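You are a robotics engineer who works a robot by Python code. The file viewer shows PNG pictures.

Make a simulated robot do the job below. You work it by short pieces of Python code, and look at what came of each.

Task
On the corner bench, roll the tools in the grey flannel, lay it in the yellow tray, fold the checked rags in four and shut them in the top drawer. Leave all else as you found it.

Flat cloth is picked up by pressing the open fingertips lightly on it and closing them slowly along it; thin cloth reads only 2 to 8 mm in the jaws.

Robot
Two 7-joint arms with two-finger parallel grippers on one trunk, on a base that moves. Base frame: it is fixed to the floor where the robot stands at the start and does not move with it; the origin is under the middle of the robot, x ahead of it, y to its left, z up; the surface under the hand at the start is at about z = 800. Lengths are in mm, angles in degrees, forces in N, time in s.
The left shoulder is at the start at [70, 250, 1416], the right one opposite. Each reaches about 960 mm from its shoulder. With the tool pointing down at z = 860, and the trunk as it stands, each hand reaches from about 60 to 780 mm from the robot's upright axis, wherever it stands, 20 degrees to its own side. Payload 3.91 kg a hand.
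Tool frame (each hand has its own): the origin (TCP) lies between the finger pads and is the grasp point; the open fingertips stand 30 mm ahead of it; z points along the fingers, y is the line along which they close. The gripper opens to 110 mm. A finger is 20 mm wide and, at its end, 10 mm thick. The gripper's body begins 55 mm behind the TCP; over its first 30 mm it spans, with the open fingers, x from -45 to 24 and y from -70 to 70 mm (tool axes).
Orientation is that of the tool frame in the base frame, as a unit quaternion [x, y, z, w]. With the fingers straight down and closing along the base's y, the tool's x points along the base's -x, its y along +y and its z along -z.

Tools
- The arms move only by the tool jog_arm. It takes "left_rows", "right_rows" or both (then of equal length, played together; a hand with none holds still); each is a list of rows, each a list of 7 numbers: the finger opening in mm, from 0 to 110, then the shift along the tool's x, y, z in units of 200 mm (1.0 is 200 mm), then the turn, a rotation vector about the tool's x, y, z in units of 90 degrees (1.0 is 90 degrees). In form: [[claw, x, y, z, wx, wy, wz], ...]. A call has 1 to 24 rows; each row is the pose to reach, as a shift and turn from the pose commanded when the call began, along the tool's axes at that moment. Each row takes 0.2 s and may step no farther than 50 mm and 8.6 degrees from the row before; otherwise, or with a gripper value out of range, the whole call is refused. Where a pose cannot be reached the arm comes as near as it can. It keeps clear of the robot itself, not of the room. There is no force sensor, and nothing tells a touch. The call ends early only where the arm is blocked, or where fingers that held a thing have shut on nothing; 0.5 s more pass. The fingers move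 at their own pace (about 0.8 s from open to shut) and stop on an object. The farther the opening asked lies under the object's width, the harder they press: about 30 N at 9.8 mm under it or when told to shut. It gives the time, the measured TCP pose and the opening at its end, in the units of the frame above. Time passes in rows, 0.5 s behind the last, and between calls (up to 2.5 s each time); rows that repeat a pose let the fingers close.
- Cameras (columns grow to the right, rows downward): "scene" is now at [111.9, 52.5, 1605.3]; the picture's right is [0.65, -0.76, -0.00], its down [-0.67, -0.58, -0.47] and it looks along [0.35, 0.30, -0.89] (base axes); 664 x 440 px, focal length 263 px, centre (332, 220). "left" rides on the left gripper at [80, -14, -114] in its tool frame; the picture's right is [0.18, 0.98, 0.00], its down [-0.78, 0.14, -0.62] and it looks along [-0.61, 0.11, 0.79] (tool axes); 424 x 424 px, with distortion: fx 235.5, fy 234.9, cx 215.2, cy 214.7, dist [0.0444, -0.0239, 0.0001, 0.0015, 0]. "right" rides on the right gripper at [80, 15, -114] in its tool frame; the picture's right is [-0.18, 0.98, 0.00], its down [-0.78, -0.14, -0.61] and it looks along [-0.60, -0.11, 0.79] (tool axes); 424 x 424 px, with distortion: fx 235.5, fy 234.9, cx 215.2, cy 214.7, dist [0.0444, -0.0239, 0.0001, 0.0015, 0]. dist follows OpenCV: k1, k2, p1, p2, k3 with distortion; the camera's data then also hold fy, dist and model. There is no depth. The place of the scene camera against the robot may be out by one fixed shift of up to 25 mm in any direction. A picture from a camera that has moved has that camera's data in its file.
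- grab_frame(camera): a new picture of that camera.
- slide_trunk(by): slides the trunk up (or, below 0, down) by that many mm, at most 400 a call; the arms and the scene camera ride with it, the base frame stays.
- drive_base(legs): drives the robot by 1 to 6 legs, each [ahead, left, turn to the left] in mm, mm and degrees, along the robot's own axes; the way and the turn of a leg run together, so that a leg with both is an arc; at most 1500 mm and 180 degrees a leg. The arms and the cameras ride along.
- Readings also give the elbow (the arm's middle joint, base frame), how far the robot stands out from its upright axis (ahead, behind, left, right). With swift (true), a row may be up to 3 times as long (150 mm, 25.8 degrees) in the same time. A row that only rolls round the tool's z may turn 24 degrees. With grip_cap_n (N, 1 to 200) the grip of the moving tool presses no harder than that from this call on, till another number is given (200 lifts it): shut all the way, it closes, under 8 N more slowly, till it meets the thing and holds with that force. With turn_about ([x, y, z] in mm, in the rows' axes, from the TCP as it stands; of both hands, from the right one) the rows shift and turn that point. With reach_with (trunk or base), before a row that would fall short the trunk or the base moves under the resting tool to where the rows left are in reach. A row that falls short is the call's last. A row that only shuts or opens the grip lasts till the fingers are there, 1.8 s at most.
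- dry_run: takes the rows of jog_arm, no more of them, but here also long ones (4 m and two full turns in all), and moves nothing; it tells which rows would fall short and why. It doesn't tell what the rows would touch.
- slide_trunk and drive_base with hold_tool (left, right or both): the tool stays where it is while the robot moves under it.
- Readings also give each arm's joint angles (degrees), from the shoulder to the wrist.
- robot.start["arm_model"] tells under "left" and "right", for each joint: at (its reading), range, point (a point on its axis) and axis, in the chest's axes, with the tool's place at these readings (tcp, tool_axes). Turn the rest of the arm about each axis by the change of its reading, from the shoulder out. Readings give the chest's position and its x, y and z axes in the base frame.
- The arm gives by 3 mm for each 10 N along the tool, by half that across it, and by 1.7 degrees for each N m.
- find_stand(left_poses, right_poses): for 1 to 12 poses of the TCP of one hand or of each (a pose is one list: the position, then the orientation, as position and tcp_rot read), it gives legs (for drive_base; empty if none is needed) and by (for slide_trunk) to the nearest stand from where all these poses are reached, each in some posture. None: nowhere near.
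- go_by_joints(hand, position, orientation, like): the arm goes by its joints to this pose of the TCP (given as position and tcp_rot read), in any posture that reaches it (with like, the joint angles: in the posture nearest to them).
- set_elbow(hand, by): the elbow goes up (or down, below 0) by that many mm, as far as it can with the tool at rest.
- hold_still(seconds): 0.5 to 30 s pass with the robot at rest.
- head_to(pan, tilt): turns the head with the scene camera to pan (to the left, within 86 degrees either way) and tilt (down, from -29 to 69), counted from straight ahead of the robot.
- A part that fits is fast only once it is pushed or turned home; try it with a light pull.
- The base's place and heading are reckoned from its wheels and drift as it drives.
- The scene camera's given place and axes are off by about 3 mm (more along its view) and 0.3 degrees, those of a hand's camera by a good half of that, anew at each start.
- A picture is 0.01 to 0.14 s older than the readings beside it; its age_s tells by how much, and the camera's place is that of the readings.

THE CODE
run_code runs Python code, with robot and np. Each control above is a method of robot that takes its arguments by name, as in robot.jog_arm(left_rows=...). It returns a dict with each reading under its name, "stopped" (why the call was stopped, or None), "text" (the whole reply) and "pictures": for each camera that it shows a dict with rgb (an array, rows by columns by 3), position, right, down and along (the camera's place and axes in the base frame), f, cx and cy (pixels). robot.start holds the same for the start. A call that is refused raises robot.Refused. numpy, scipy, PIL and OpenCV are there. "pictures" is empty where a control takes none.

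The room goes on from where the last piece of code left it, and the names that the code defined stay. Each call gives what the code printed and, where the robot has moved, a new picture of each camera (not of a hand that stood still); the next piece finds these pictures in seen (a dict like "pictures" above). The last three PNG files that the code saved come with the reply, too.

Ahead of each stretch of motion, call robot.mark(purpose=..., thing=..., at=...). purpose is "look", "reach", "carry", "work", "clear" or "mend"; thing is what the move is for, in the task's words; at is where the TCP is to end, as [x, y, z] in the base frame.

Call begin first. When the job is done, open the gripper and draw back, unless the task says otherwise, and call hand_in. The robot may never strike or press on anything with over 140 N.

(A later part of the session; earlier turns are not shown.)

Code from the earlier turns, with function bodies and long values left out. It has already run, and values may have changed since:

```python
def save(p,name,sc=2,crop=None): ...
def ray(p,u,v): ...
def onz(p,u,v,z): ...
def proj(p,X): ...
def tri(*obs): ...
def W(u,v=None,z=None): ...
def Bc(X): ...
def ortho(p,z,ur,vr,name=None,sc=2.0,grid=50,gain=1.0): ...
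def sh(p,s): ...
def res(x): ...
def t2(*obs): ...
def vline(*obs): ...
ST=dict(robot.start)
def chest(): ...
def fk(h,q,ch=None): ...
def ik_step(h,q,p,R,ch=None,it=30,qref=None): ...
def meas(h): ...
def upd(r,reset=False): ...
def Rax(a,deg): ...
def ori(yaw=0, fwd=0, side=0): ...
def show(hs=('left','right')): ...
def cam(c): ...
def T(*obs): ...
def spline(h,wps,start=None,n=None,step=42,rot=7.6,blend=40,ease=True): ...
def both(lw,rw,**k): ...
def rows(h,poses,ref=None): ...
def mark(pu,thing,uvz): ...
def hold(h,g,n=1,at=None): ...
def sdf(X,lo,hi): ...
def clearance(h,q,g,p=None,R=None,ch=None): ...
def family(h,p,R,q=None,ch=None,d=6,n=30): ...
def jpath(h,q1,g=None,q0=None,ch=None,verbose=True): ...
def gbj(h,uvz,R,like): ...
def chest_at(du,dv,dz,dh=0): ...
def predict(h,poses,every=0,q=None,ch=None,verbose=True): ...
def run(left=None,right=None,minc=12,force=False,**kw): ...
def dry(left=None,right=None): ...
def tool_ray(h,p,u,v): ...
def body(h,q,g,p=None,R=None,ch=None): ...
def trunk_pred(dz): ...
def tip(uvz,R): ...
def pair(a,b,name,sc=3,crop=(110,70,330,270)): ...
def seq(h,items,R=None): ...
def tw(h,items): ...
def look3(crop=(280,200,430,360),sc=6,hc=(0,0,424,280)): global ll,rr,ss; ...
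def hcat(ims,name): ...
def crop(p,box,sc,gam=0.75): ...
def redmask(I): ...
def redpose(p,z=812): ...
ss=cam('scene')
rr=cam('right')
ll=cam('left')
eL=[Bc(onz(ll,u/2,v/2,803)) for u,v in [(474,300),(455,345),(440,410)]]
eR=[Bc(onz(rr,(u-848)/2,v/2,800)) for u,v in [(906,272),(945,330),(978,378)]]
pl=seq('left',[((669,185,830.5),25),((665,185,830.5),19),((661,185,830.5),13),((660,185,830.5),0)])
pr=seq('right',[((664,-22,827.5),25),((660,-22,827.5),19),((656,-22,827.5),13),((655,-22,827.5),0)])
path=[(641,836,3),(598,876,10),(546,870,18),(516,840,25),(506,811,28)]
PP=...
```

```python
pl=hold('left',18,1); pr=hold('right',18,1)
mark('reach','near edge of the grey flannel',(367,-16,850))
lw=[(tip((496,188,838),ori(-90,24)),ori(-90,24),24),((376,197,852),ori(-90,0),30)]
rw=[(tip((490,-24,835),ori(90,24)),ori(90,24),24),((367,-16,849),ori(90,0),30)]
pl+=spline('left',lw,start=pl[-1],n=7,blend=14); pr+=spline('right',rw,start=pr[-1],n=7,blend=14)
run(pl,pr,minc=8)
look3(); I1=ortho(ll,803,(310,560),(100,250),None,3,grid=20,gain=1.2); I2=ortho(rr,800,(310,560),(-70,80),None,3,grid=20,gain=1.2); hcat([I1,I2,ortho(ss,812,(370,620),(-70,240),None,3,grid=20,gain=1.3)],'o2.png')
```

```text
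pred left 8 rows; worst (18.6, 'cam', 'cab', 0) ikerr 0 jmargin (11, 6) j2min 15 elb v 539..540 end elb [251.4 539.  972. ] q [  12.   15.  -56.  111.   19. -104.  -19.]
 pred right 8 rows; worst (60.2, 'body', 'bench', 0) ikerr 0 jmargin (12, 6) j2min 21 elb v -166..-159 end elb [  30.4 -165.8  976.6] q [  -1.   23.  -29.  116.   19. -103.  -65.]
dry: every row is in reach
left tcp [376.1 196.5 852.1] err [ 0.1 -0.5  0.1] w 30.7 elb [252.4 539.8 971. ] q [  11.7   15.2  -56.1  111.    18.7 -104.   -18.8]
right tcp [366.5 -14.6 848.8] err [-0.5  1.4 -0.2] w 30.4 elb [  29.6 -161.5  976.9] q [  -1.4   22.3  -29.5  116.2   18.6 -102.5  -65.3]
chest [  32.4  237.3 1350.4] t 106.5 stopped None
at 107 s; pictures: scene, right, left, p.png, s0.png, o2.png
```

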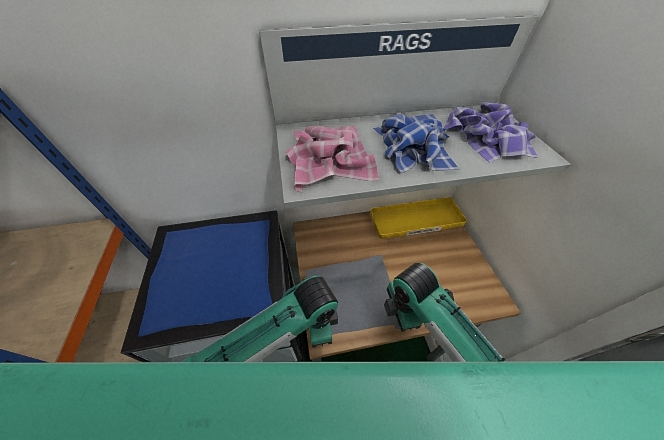

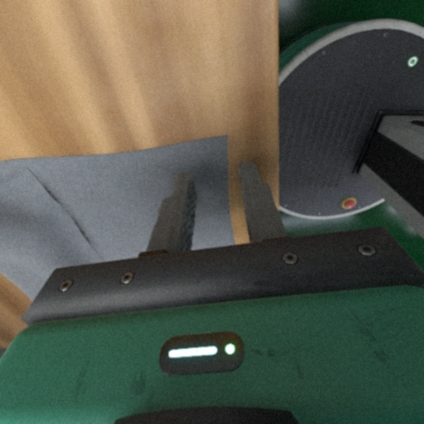

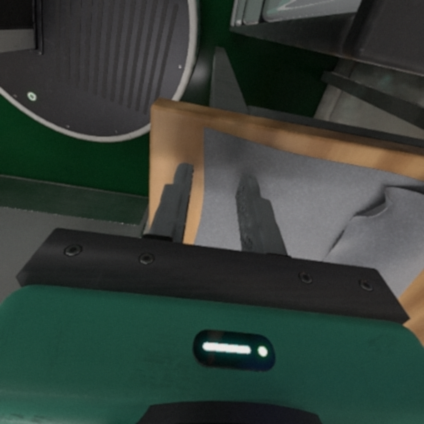

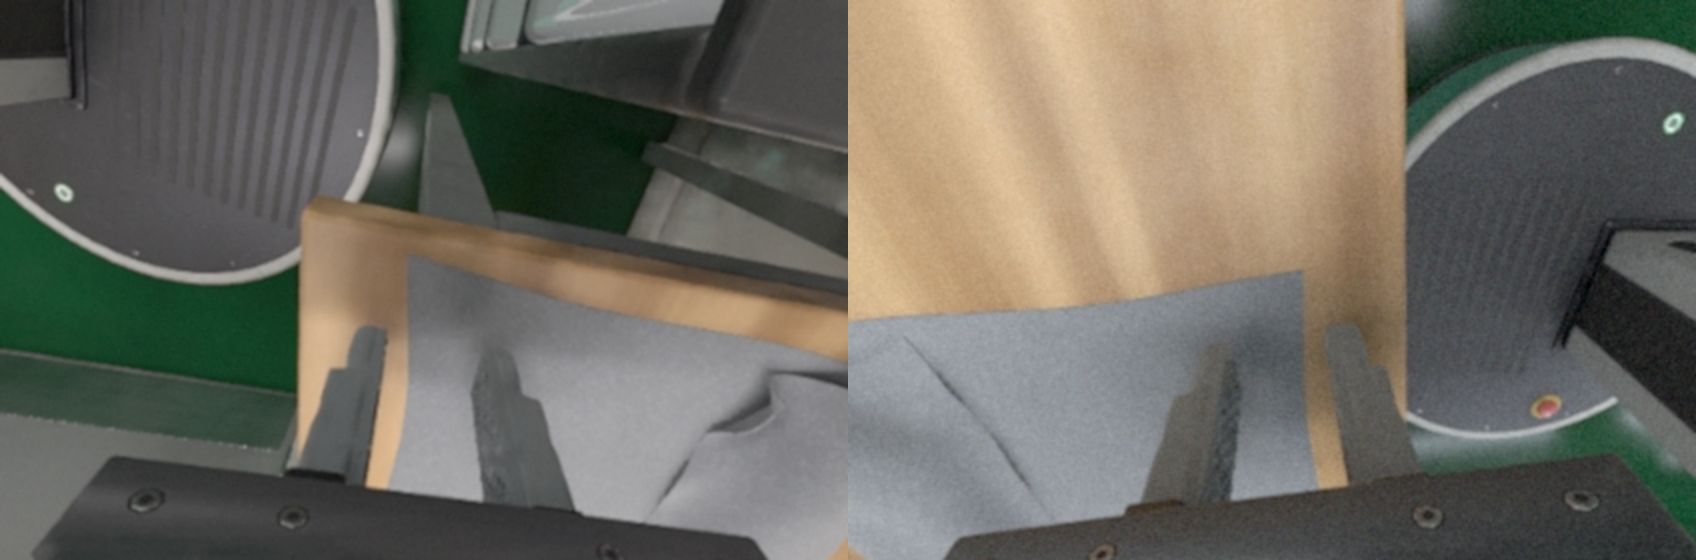

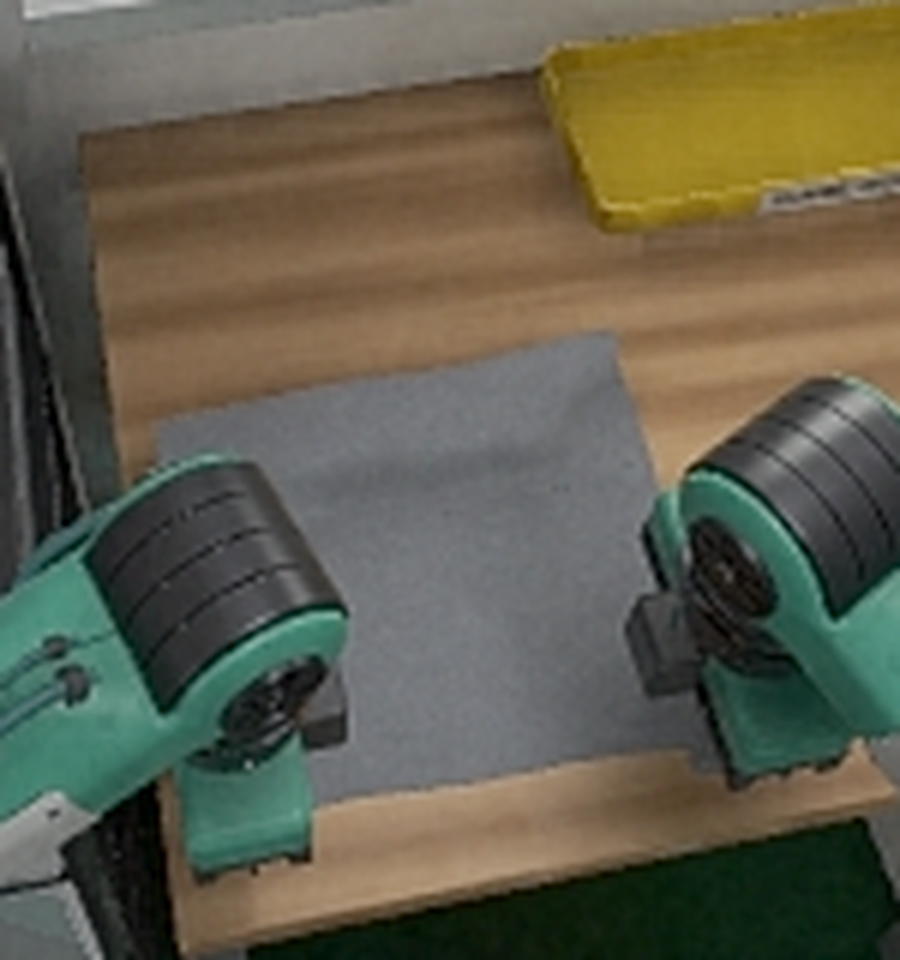

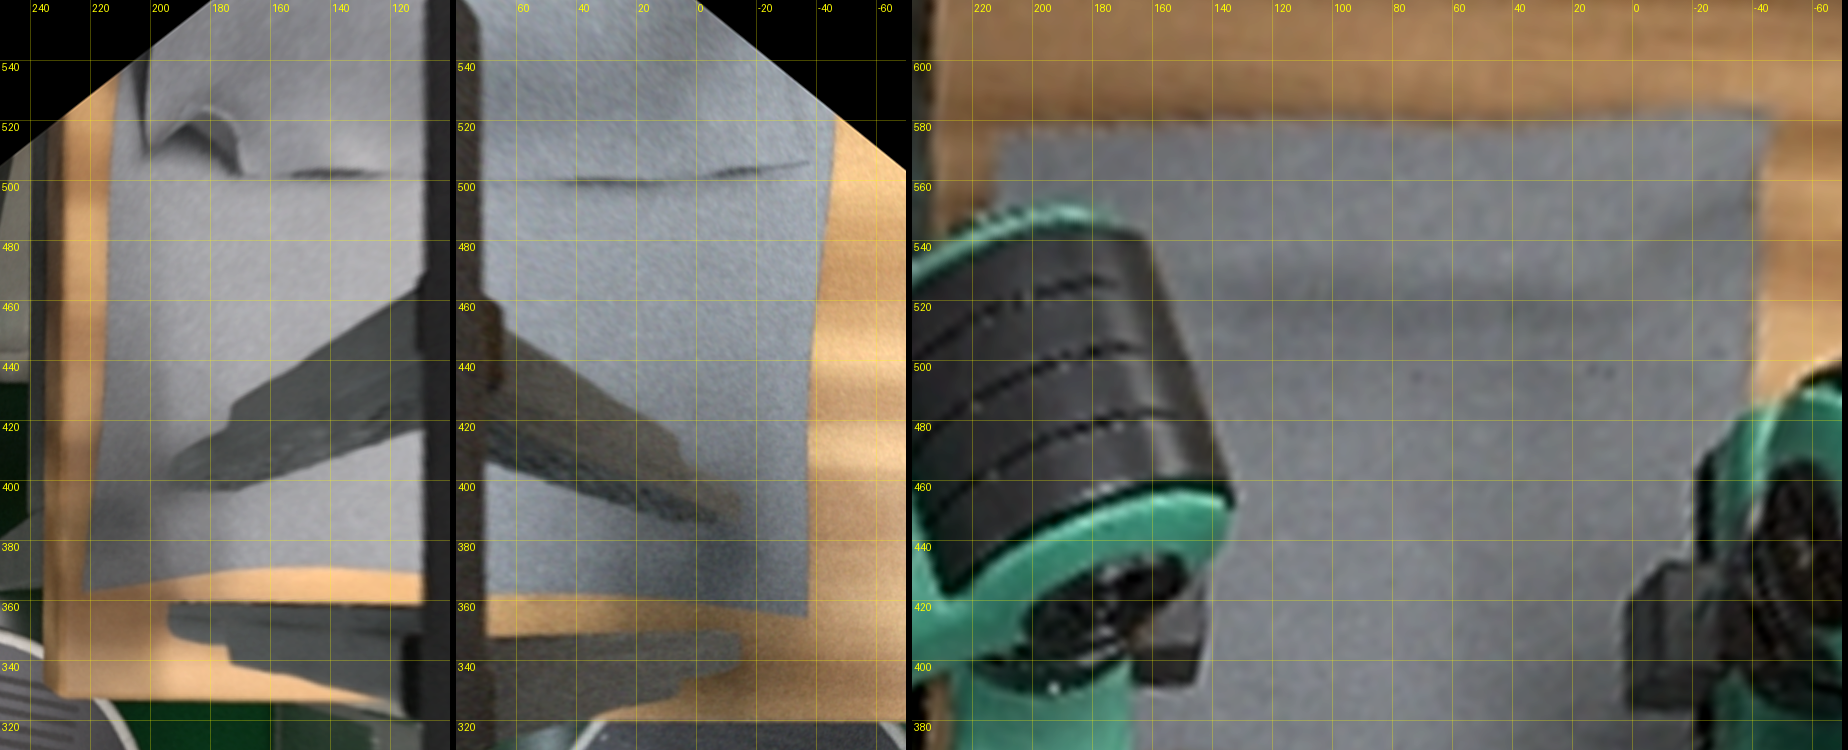

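```python
mark('reach','near edge of the grey flannel',(364,-16,827))
pl=seq('left',[((374,199,841),30),((374,199,830.5),30)]); pr=seq('right',[((364,-16,838),30),((364,-16,827.5),30)])
run(pl,pr)
mark('work','pinch the edge of the grey flannel',(376,-16,827))
dl=min(0,ST['left_position'][2]-832.8); dr=min(0,ST['right_position'][2]-829.5)
pl=seq('left',[((377,199,830.5+dl),25),((381,199,830.5+dl),19),((385,199,830.5+dl),13),((386,199,830.5+dl),0)])
pr=seq('right',[((367,-16,827.5+dr),25),((371,-16,827.5+dr),19),((375,-16,827.5+dr),13),((376,-16,827.5+dr),0)])
run(pl,pr,grip_cap_n=20)
path=[(390,834,8),(420,888,20),(470,924,30),(521,934,34),(570,923,34),(610,893,30),(630,855,22),(634,812,12)]
PP=both(tw('left',[((u+6,200,z+3),ori(-90,t)) for u,z,t in path]),tw('right',[((u,-18,z),ori(90,t)) for u,z,t in path]),step=28,rot=7,blend=15)
predict('left',PP['left'],3); predict('right',PP['right'],3); dry(**PP); look3()
```

```text
pred left 2 rows; worst (37.2, 'cam', 'cab', 1) ikerr 0 jmargin (13, 6) j2min 16 elb v 541..542 end elb [245.4 542.1 970.9] q [  11.   16.  -57.  109.   18. -101.  -19.]
 pred right 2 rows; worst (82.5, 'body', 'bench', 1) ikerr 0 jmargin (14, 6) j2min 22 elb v -164..-163 end elb [  23.3 -163.2  975.6] q [  -2.   22.  -30.  114.   18. -100.  -66.]
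dry: every row is in reach
left tcp [373.  199.  831.9] err [-1.  -0.   1.4] w 31.0 elb [247.5 544.7 970.8] q [  10.8   15.7  -56.7  108.8   17.8 -100.9  -19.1]
right tcp [363.3 -15.1 829.8] err [-0.7  0.9  2.3] w 30.1 elb [  23.5 -162.6  977.7] q [ -2.3  22.6 -30.1 113.9  18.  -99.1 -65.6]
chest [  31.   238.2 1350.9] t 107.3 stopped None
 pred left 4 rows; worst (31.2, 'cam', 'cab', 3) ikerr 0 jmargin (14, 6) j2min 16 elb v 540..542 end elb [251.6 540.4 972.9] q [  12.   16.  -56.  107.   19. -100.  -20.]
 pred right 4 rows; worst (82.5, 'body', 'bench', 0) ikerr 0 jmargin (15, 6) j2min 22 elb v -163..-161 end elb [  34.7 -160.7  975.1] q [  -0.   22.  -30.  112.   19. -100.  -66.]
dry: every row is in reach
left tcp [384.9 197.5 831.8] err [-1.1 -1.5  2.2] w 1.9 elb [253.8 541.6 972. ] q [  11.9   15.5  -56.   107.5   18.8 -100.8  -20. ]
right tcp [375.4 -14.5 830.1] err [-0.6  1.5  2.6] w 0.0 elb [  36.1 -160.1  976. ] q [ -0.5  21.8 -30.1 112.3  18.7 -99.8 -65.9]
chest [  30.7  238.2 1350.5] t 108.5 stopped None
  left 2 tcp [406.1 200.  897.9] elb [272.  546.3 980.2] q [  15.   17.  -60.  118.    8. -105.  -17.] (77.4, 'body', 'cab')
  left 5 tcp [464.5 200.  952.5] elb [313.  545.9 997. ] q [  22.   18.  -62.  120.   -1. -105.  -17.] (65.4, 'upper', 'cab')
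  left 8 tcp [545.4 200.  954. ] elb [ 345.9  545.3 1014.5] q [ 27.  19. -58. 112.   1. -98. -21.] (33.4, 'wrist', 'shelf')
  left 11 tcp [610.9 200.  907. ] elb [ 365.7  530.8 1024.1] q [ 30.  17. -54.  97.  11. -90. -26.] (47.2, 'wrist', 'shelf')
  left 14 tcp [633.8 200.  844.3] elb [ 377.8  502.2 1028.3] q [ 33.  14. -51.  81.  23. -86. -34.] (36.9, 'cam', 'cab')
 pred left 15 rows; worst (26.9, 'wrist', 'shelf', 9) ikerr 0 jmargin (9, 6) j2min 14 elb v 502..546 end elb [ 377.8  502.2 1028.3] q [ 33.  14. -51.  81.  23. -86. -34.]
  right 2 tcp [400.1 -18.  894.9] elb [  26.2 -174.4  980.4] q [ -1.  24. -29. 123.  14. -95. -64.] (122.1, 'wrist', 'shelf')
  right 5 tcp [458.5 -18.  949.5] elb [  51.8 -174.1  979.7] q [  3.  23. -28. 125.  10. -87. -65.] (93.2, 'wrist', 'shelf')
  right 8 tcp [539.4 -18.  951. ] elb [ 112.9 -159.3  979.9] q [ 11.  19. -29. 114.  10. -82. -67.] (39.8, 'wrist', 'shelf')
  right 11 tcp [604.9 -18.  904. ] elb [ 176.5 -138.2  989.7] q [ 20.  14. -30.  96.  13. -81. -70.] (50.2, 'wrist', 'shelf')
  right 14 tcp [627.8 -18.  841.3] elb [ 228.5 -115.4 1005.9] q [ 27.  10. -31.  77.  18. -85. -74.] (83.7, 'body', 'bench')
 pred right 15 rows; worst (32.1, 'wrist', 'shelf', 9) ikerr 0 jmargin (16, 6) j2min 10 elb v -177..-115 end elb [ 228.5 -115.4 1005.9] q [ 27.  10. -31.  77.  18. -85. -74.]
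dry: every row is in reach
at 109 s; pictures: scene, right, left, p.png, s0.png
```

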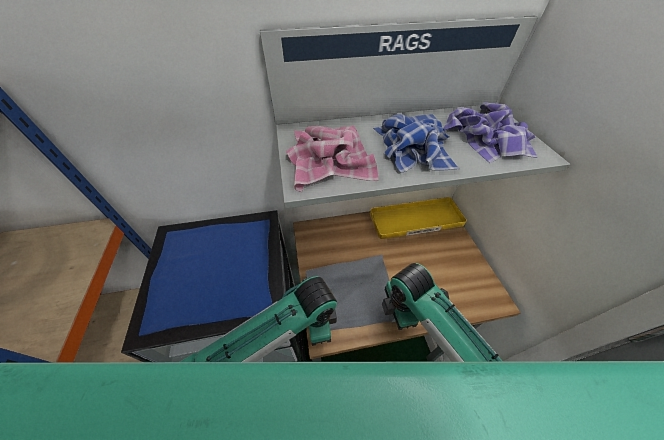

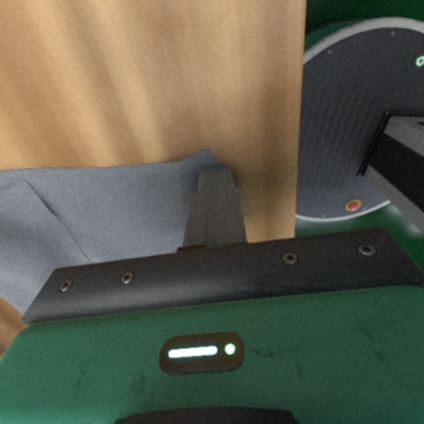

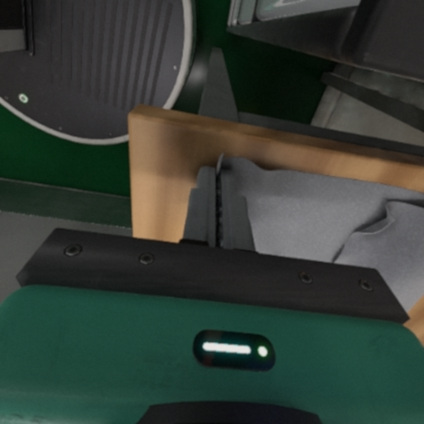

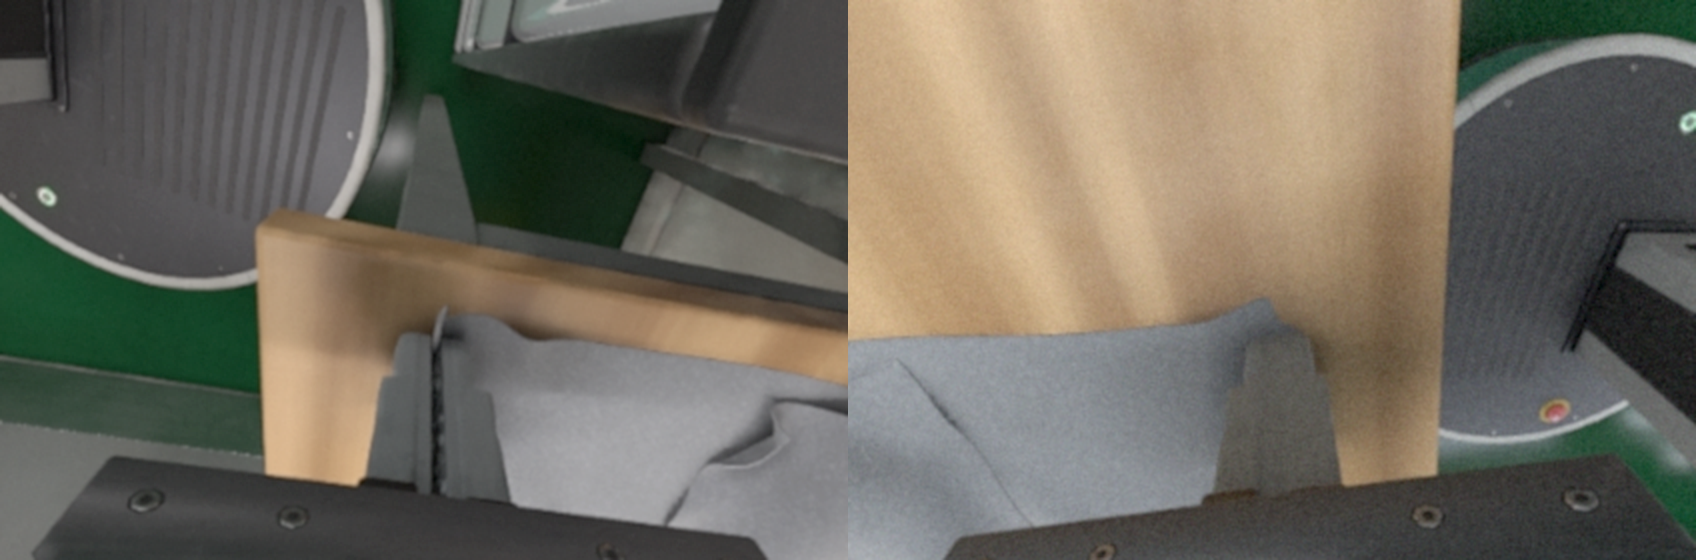

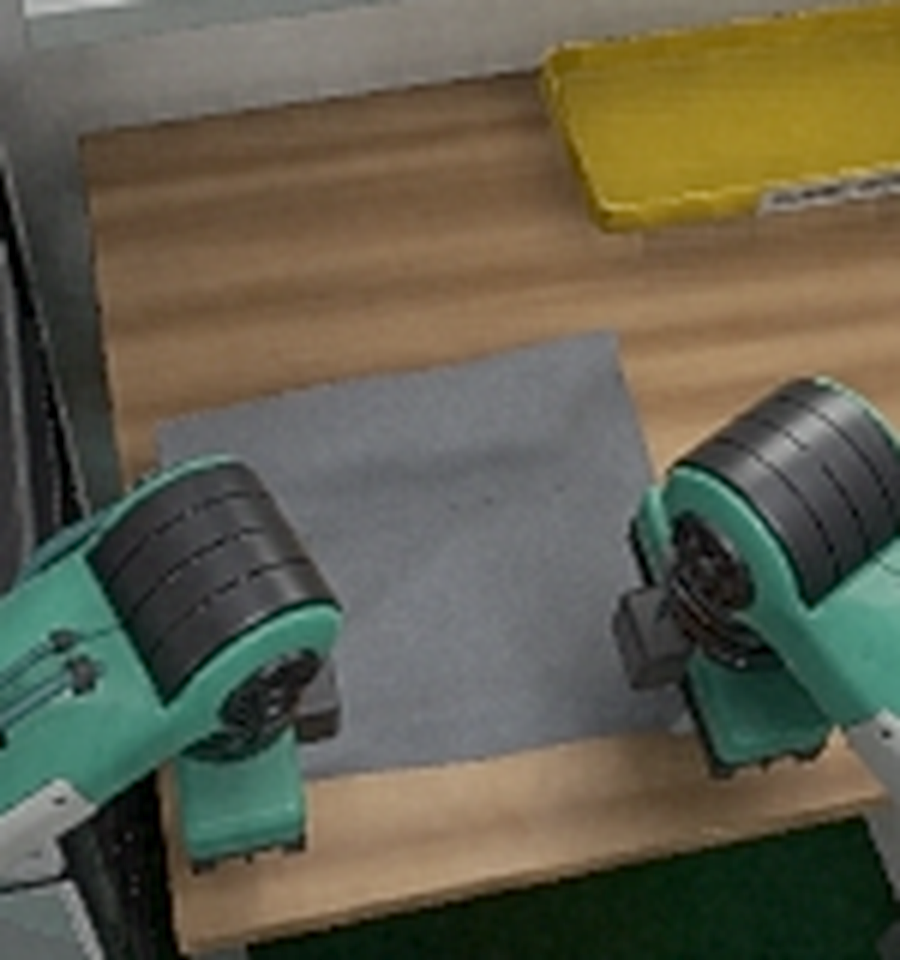

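```python
mark('mend','pinch the right corner of the flannel again',(388,-16,827))
pr=seq('right',[((376,-16,836),14),((384,-16,838),32),((386,-16,836),32),((386,-16,827.5),32)])
run(right=pr)
r_a=cam('right')
pr=seq('right',[((387,-16,827.5),26),((388,-16,827.5),20),((389,-16,827.5),14),((389,-16,827.5),0)])
run(right=pr,grip_cap_n=20)
pair(r_a,cam('right'),'p.png')
```

```text
pred right 4 rows; worst (82.5, 'body', 'bench', 3) ikerr 0 jmargin (14, 6) j2min 21 elb v -162..-159 end elb [  43.9 -159.1  973.9] q [   1.   21.  -30.  110.   19. -100.  -66.]
dry: every row is in reach
right tcp [386.2 -14.7 830.3] err [0.2 1.3 2.8] w 32.0 elb [  45.7 -158.7  974.7] q [  0.9  21.4 -30.3 111.   19.1 -99.8 -66.1]
chest [  31.5  238.  1350.7] t 109.7 stopped None
 pred right 4 rows; worst (82.5, 'body', 'bench', 0) ikerr 0 jmargin (15, 6) j2min 21 elb v -160..-160 end elb [  47.  -159.8  974.3] q [   1.   21.  -30.  110.   19. -100.  -66.]
dry: every row is in reach
right tcp [389.2 -14.7 830.2] err [0.2 1.3 2.7] w 1.9 elb [  49.6 -158.4  975. ] q [   1.5   21.2  -30.4  110.5   19.2 -100.1  -66.2]
chest [  31.3  237.9 1350.5] t 111.2 stopped None
at 111 s; pictures: scene, right, p.png
```

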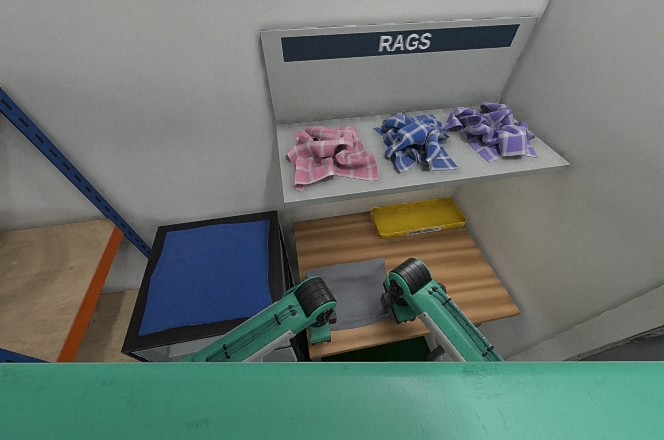

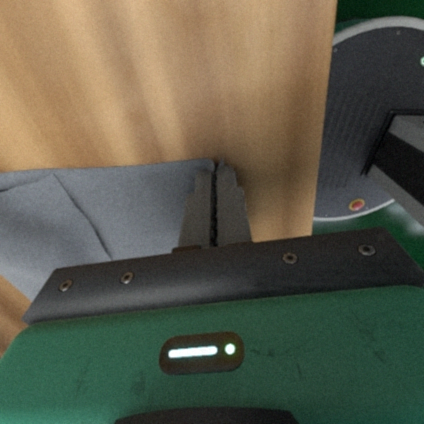

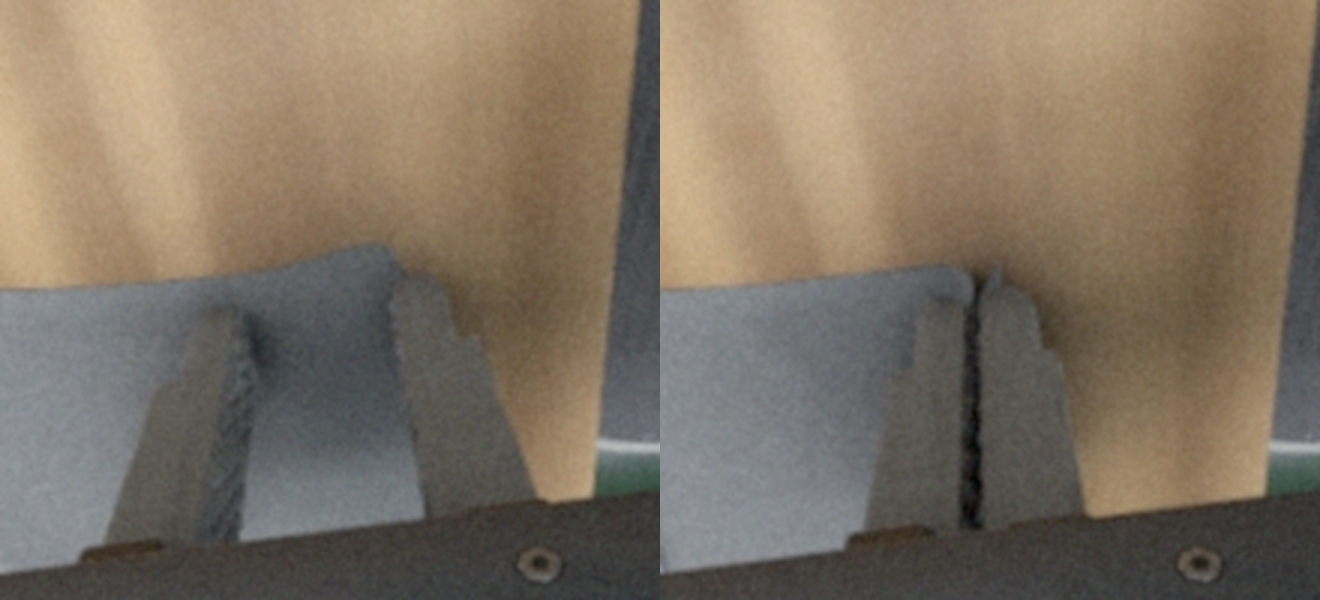

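```python
pathR=[(399,832,8),(428,882,20),(474,915,30),(521,924,34),(566,914,34),(602,887,30),(621,852,22),(625,812,12)]
PP=both(tw('left',[((u+6,200,z+3),ori(-90,t)) for u,z,t in path]),tw('right',[((u,-18,z),ori(90,t)) for u,z,t in pathR]),step=28,rot=7,blend=15)
mark('work','roll the flannel round the tools',tip((625,-18,812),ori(90,12)))
run(**PP)
look3(); ortho(ss,812,(440,700),(-90,260),'o1.png',3,grid=20,gain=1.3)
```

```text
pred left 15 rows; worst (26.1, 'wrist', 'shelf', 9) ikerr 0 jmargin (9, 6) j2min 14 elb v 502..546 end elb [ 378.5  501.9 1028.4] q [ 33.  14. -51.  81.  23. -87. -34.]
 pred right 15 rows; worst (41.3, 'wrist', 'shelf', 9) ikerr 0 jmargin (16, 6) j2min 10 elb v -176..-119 end elb [ 221.  -119.2 1002.7] q [ 26.  10. -31.  79.  18. -85. -73.]
dry: every row is in reach
left tcp [633.  199.6 843.9] err [-0.8 -0.4 -0.4] w 1.9 elb [ 377.8  503.  1024.9] q [ 32.2  13.3 -50.6  81.5  22.5 -87.  -33.5]
right tcp [618.  -16.5 841.9] err [-0.8  1.5  0.6] w 2.2 elb [ 219.4 -118.  1002.1] q [ 25.5  10.5 -31.2  80.1  18.  -85.4 -73. ]
chest [  34.1  237.9 1350.7] t 114.7 stopped None
at 115 s; pictures: scene, right, left, p.png, s0.png, o1.png
```

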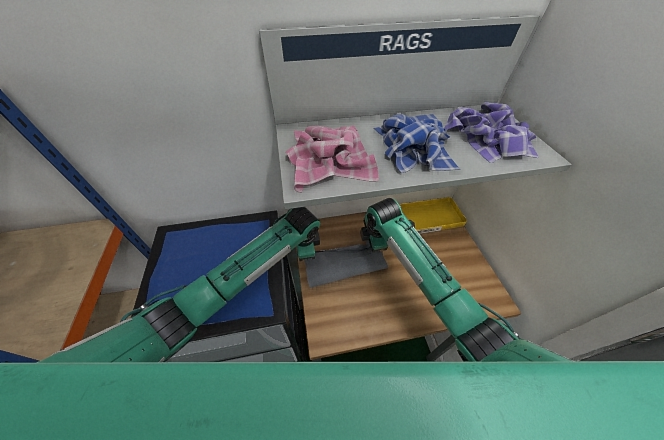

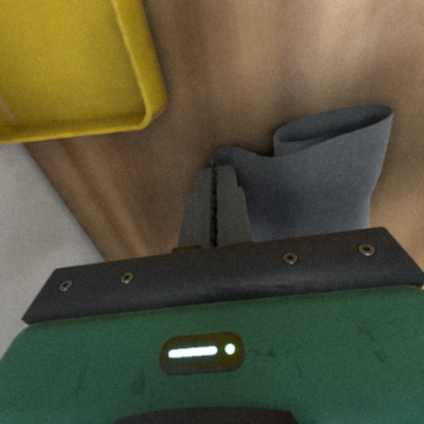

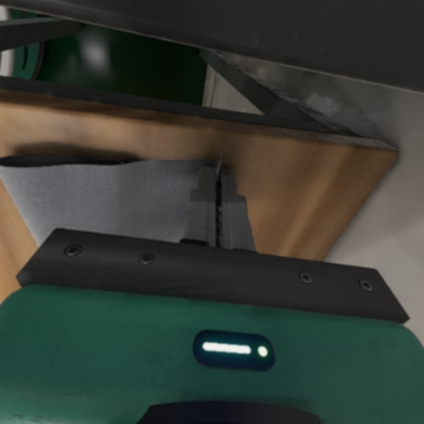

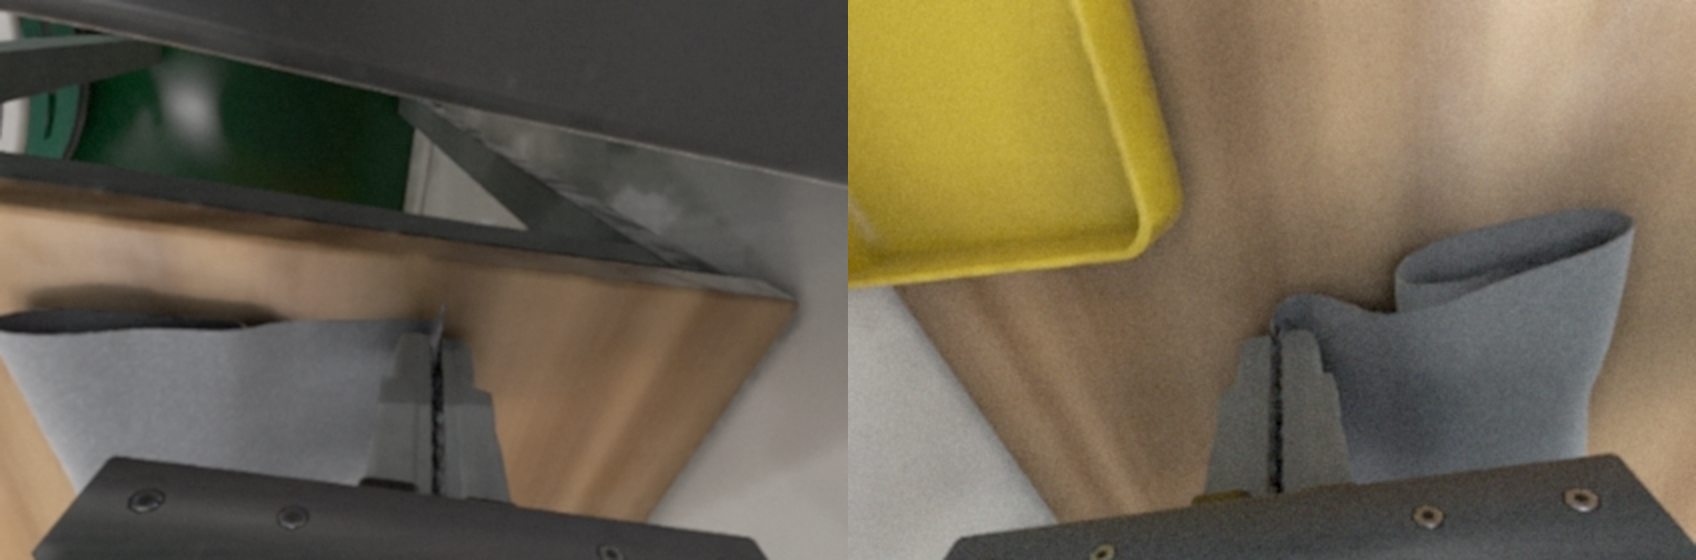

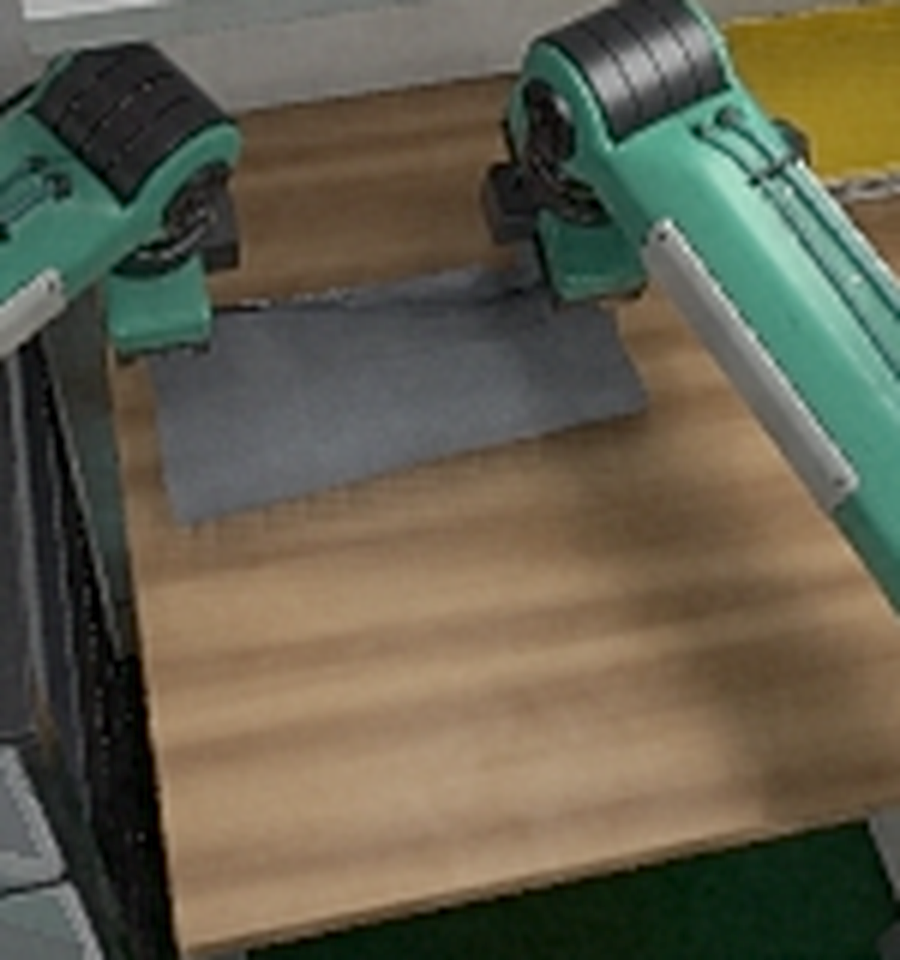

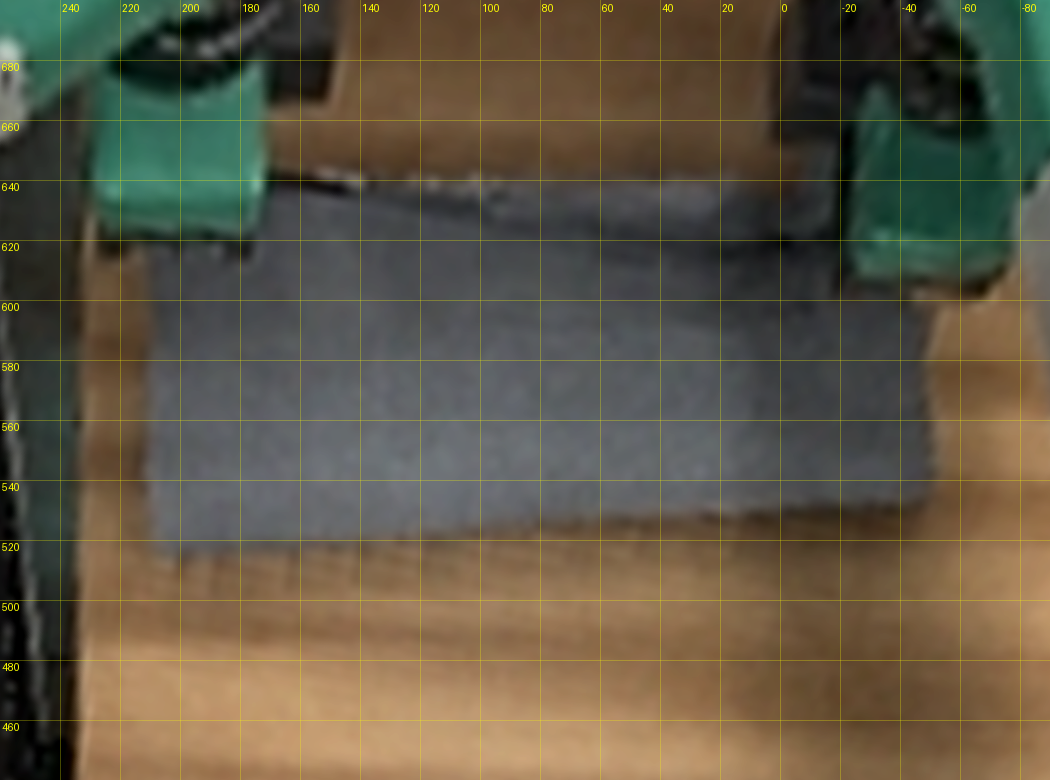

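```python
pl=hold('left',18,1); pr=hold('right',18,1)
mark('reach','rolled flannel',(558,58,872))
lw=[(tip((642,201,850),ori(-90,12)),ori(-90,12),26),((440,215,900),ori(-90,10),40)]
rw=[(tip((628,-18,848),ori(90,10)),ori(90,10),30),((558,58,874),ori(90,0),90)]
pl+=spline('left',lw,start=pl[-1],n=8,blend=14); pr+=spline('right',rw,start=pr[-1],n=8,blend=14)
run(pl,pr,minc=8)
look3(); hcat([ortho(ss,812,(460,700),(-90,260),None,3,grid=20,gain=1.3),ortho(rr,812,(460,700),(-90,150),None,3,grid=20,gain=1.3)],'o1.png')
```

```text
pred left 9 rows; worst (36.9, 'cam', 'cab', 0) ikerr 0 jmargin (10, 6) j2min 13 elb v 501..554 end elb [297.5 554.4 990.5] q [  18.   19.  -56.  115.   17. -105.  -19.]
 pred right 9 rows; worst (58.3, 'wrist', 'shelf', 3) ikerr 0 jmargin (11, 6) j2min 6 elb v -121..-84 end elb [220.6 -84.2 993.3] q [  24.    6.  -34.   87.   18. -104.  -66.]
dry: every row is in reach
left tcp [440.4 214.8 899.7] err [ 0.4 -0.2 -0.3] w 40.0 elb [298.8 556.1 990. ] q [  18.4   18.8  -55.8  115.1   17.2 -105.2  -18.8]
right tcp [558.   59.4 873.9] err [-0.   1.4 -0.1] w 89.9 elb [219.7 -80.4 992.7] q [  24.2    5.4  -34.2   87.2   18.1 -104.1  -66.4]
chest [  33.5  238.2 1350.7] t 117.6 stopped None
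at 118 s; pictures: scene, right, left, p.png, s0.png, o1.png
```

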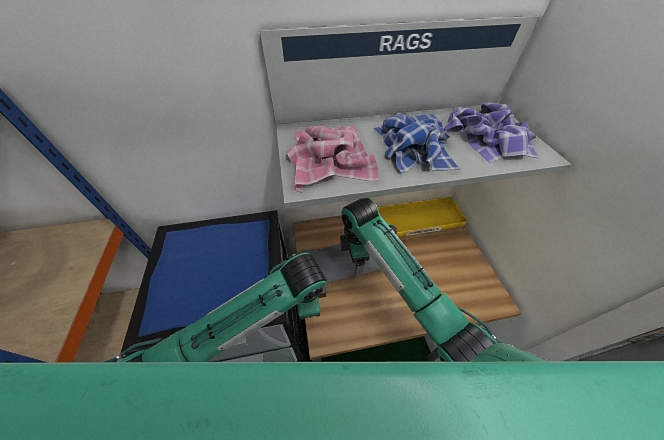

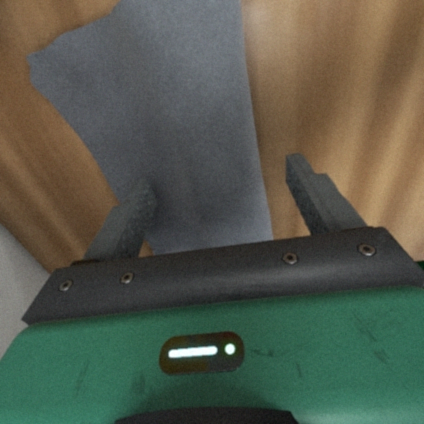

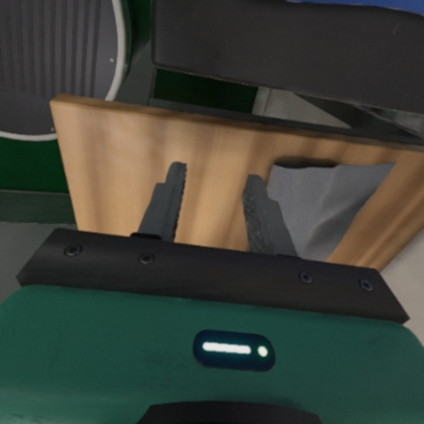

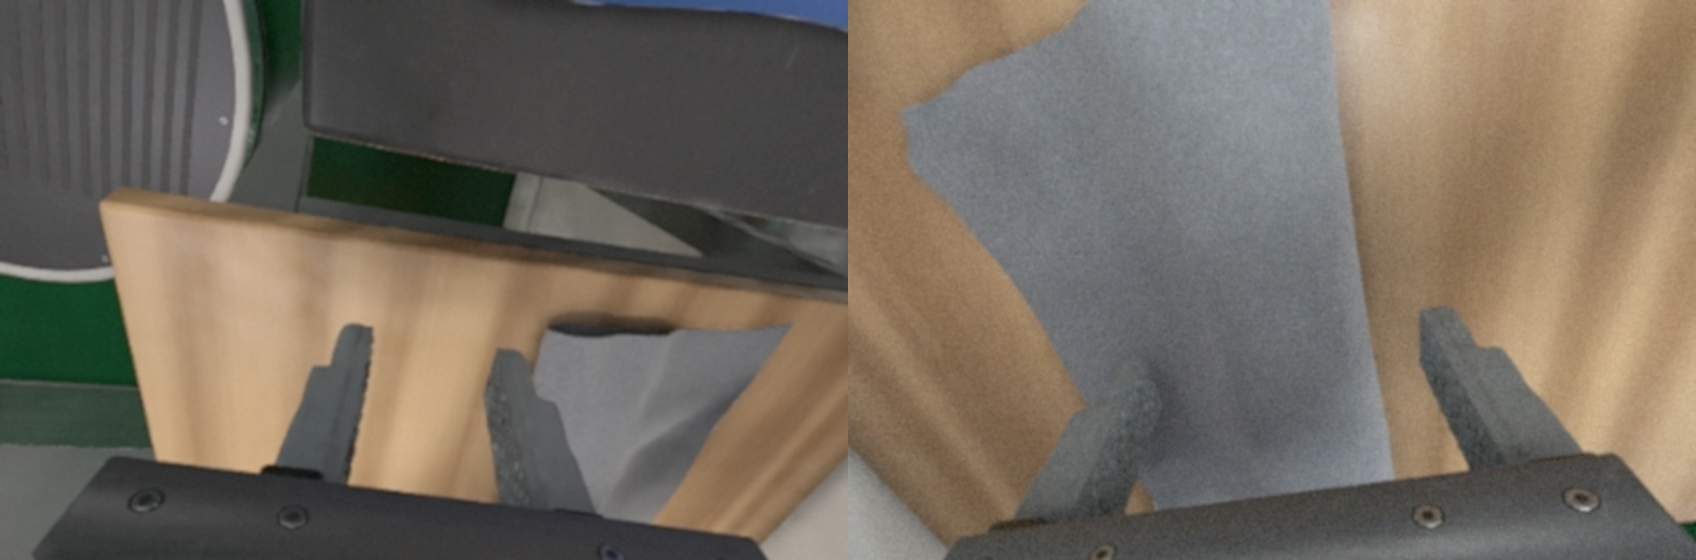

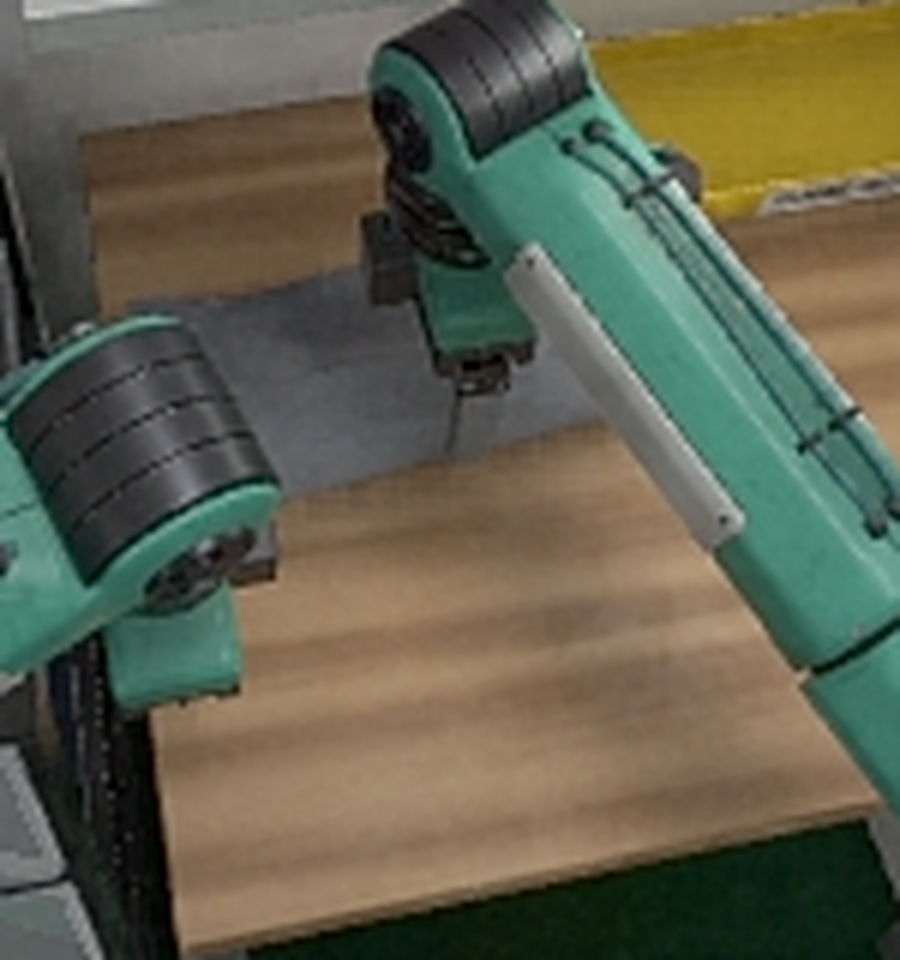

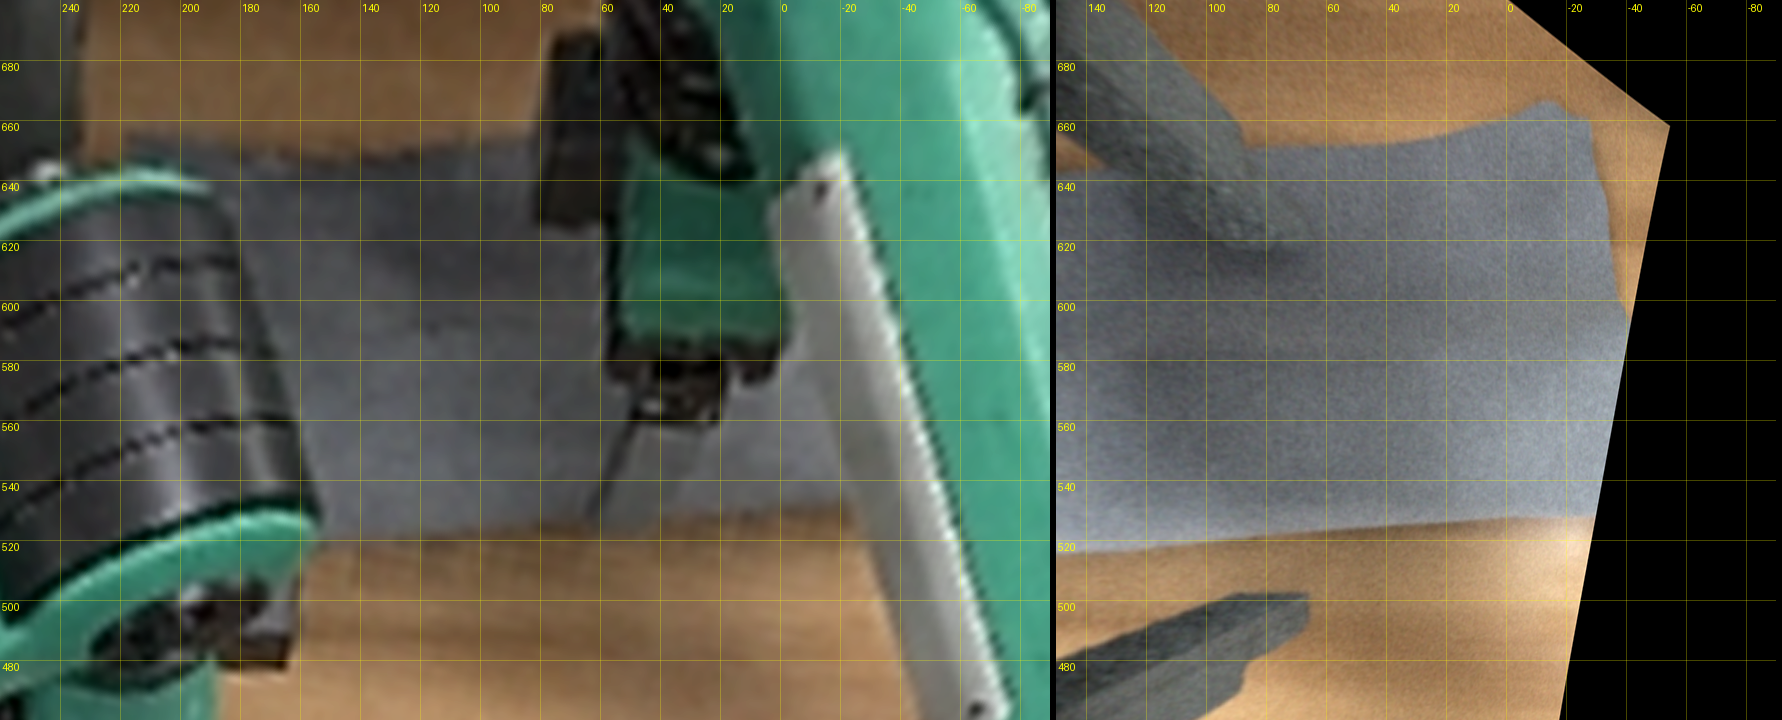

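```python
mark('reach','rolled flannel',(551,58,834))
p=spline('right',[((555,58,852),ori(93),86),((555,58,834),)],step=16,blend=5)
p+=[(W(553,58,834),ori(93),70.),(W(551,58,834),ori(93),56.),(W(550,58,834),ori(93),0.)]
run(right=p,grip_cap_n=18)
look3()
```

```text
pred right 7 rows; worst (66.8, 'wrist', 'shelf', 0) ikerr 0 jmargin (12, 6) j2min 6 elb v -86..-84 end elb [207.3 -86.  988. ] q [ 22.   6. -36.  84.  18. -99. -69.]
dry: every row is in reach
right tcp [549.1  59.2 833.9] err [-0.9  1.2 -0.1] w 49.6 elb [206.6 -85.1 987.9] q [ 22.3   6.4 -36.1  84.3  17.8 -98.4 -69. ]
chest [  33.6  238.1 1350.7] t 119.7 stopped None
at 120 s; pictures: scene, right, p.png, s0.png
```

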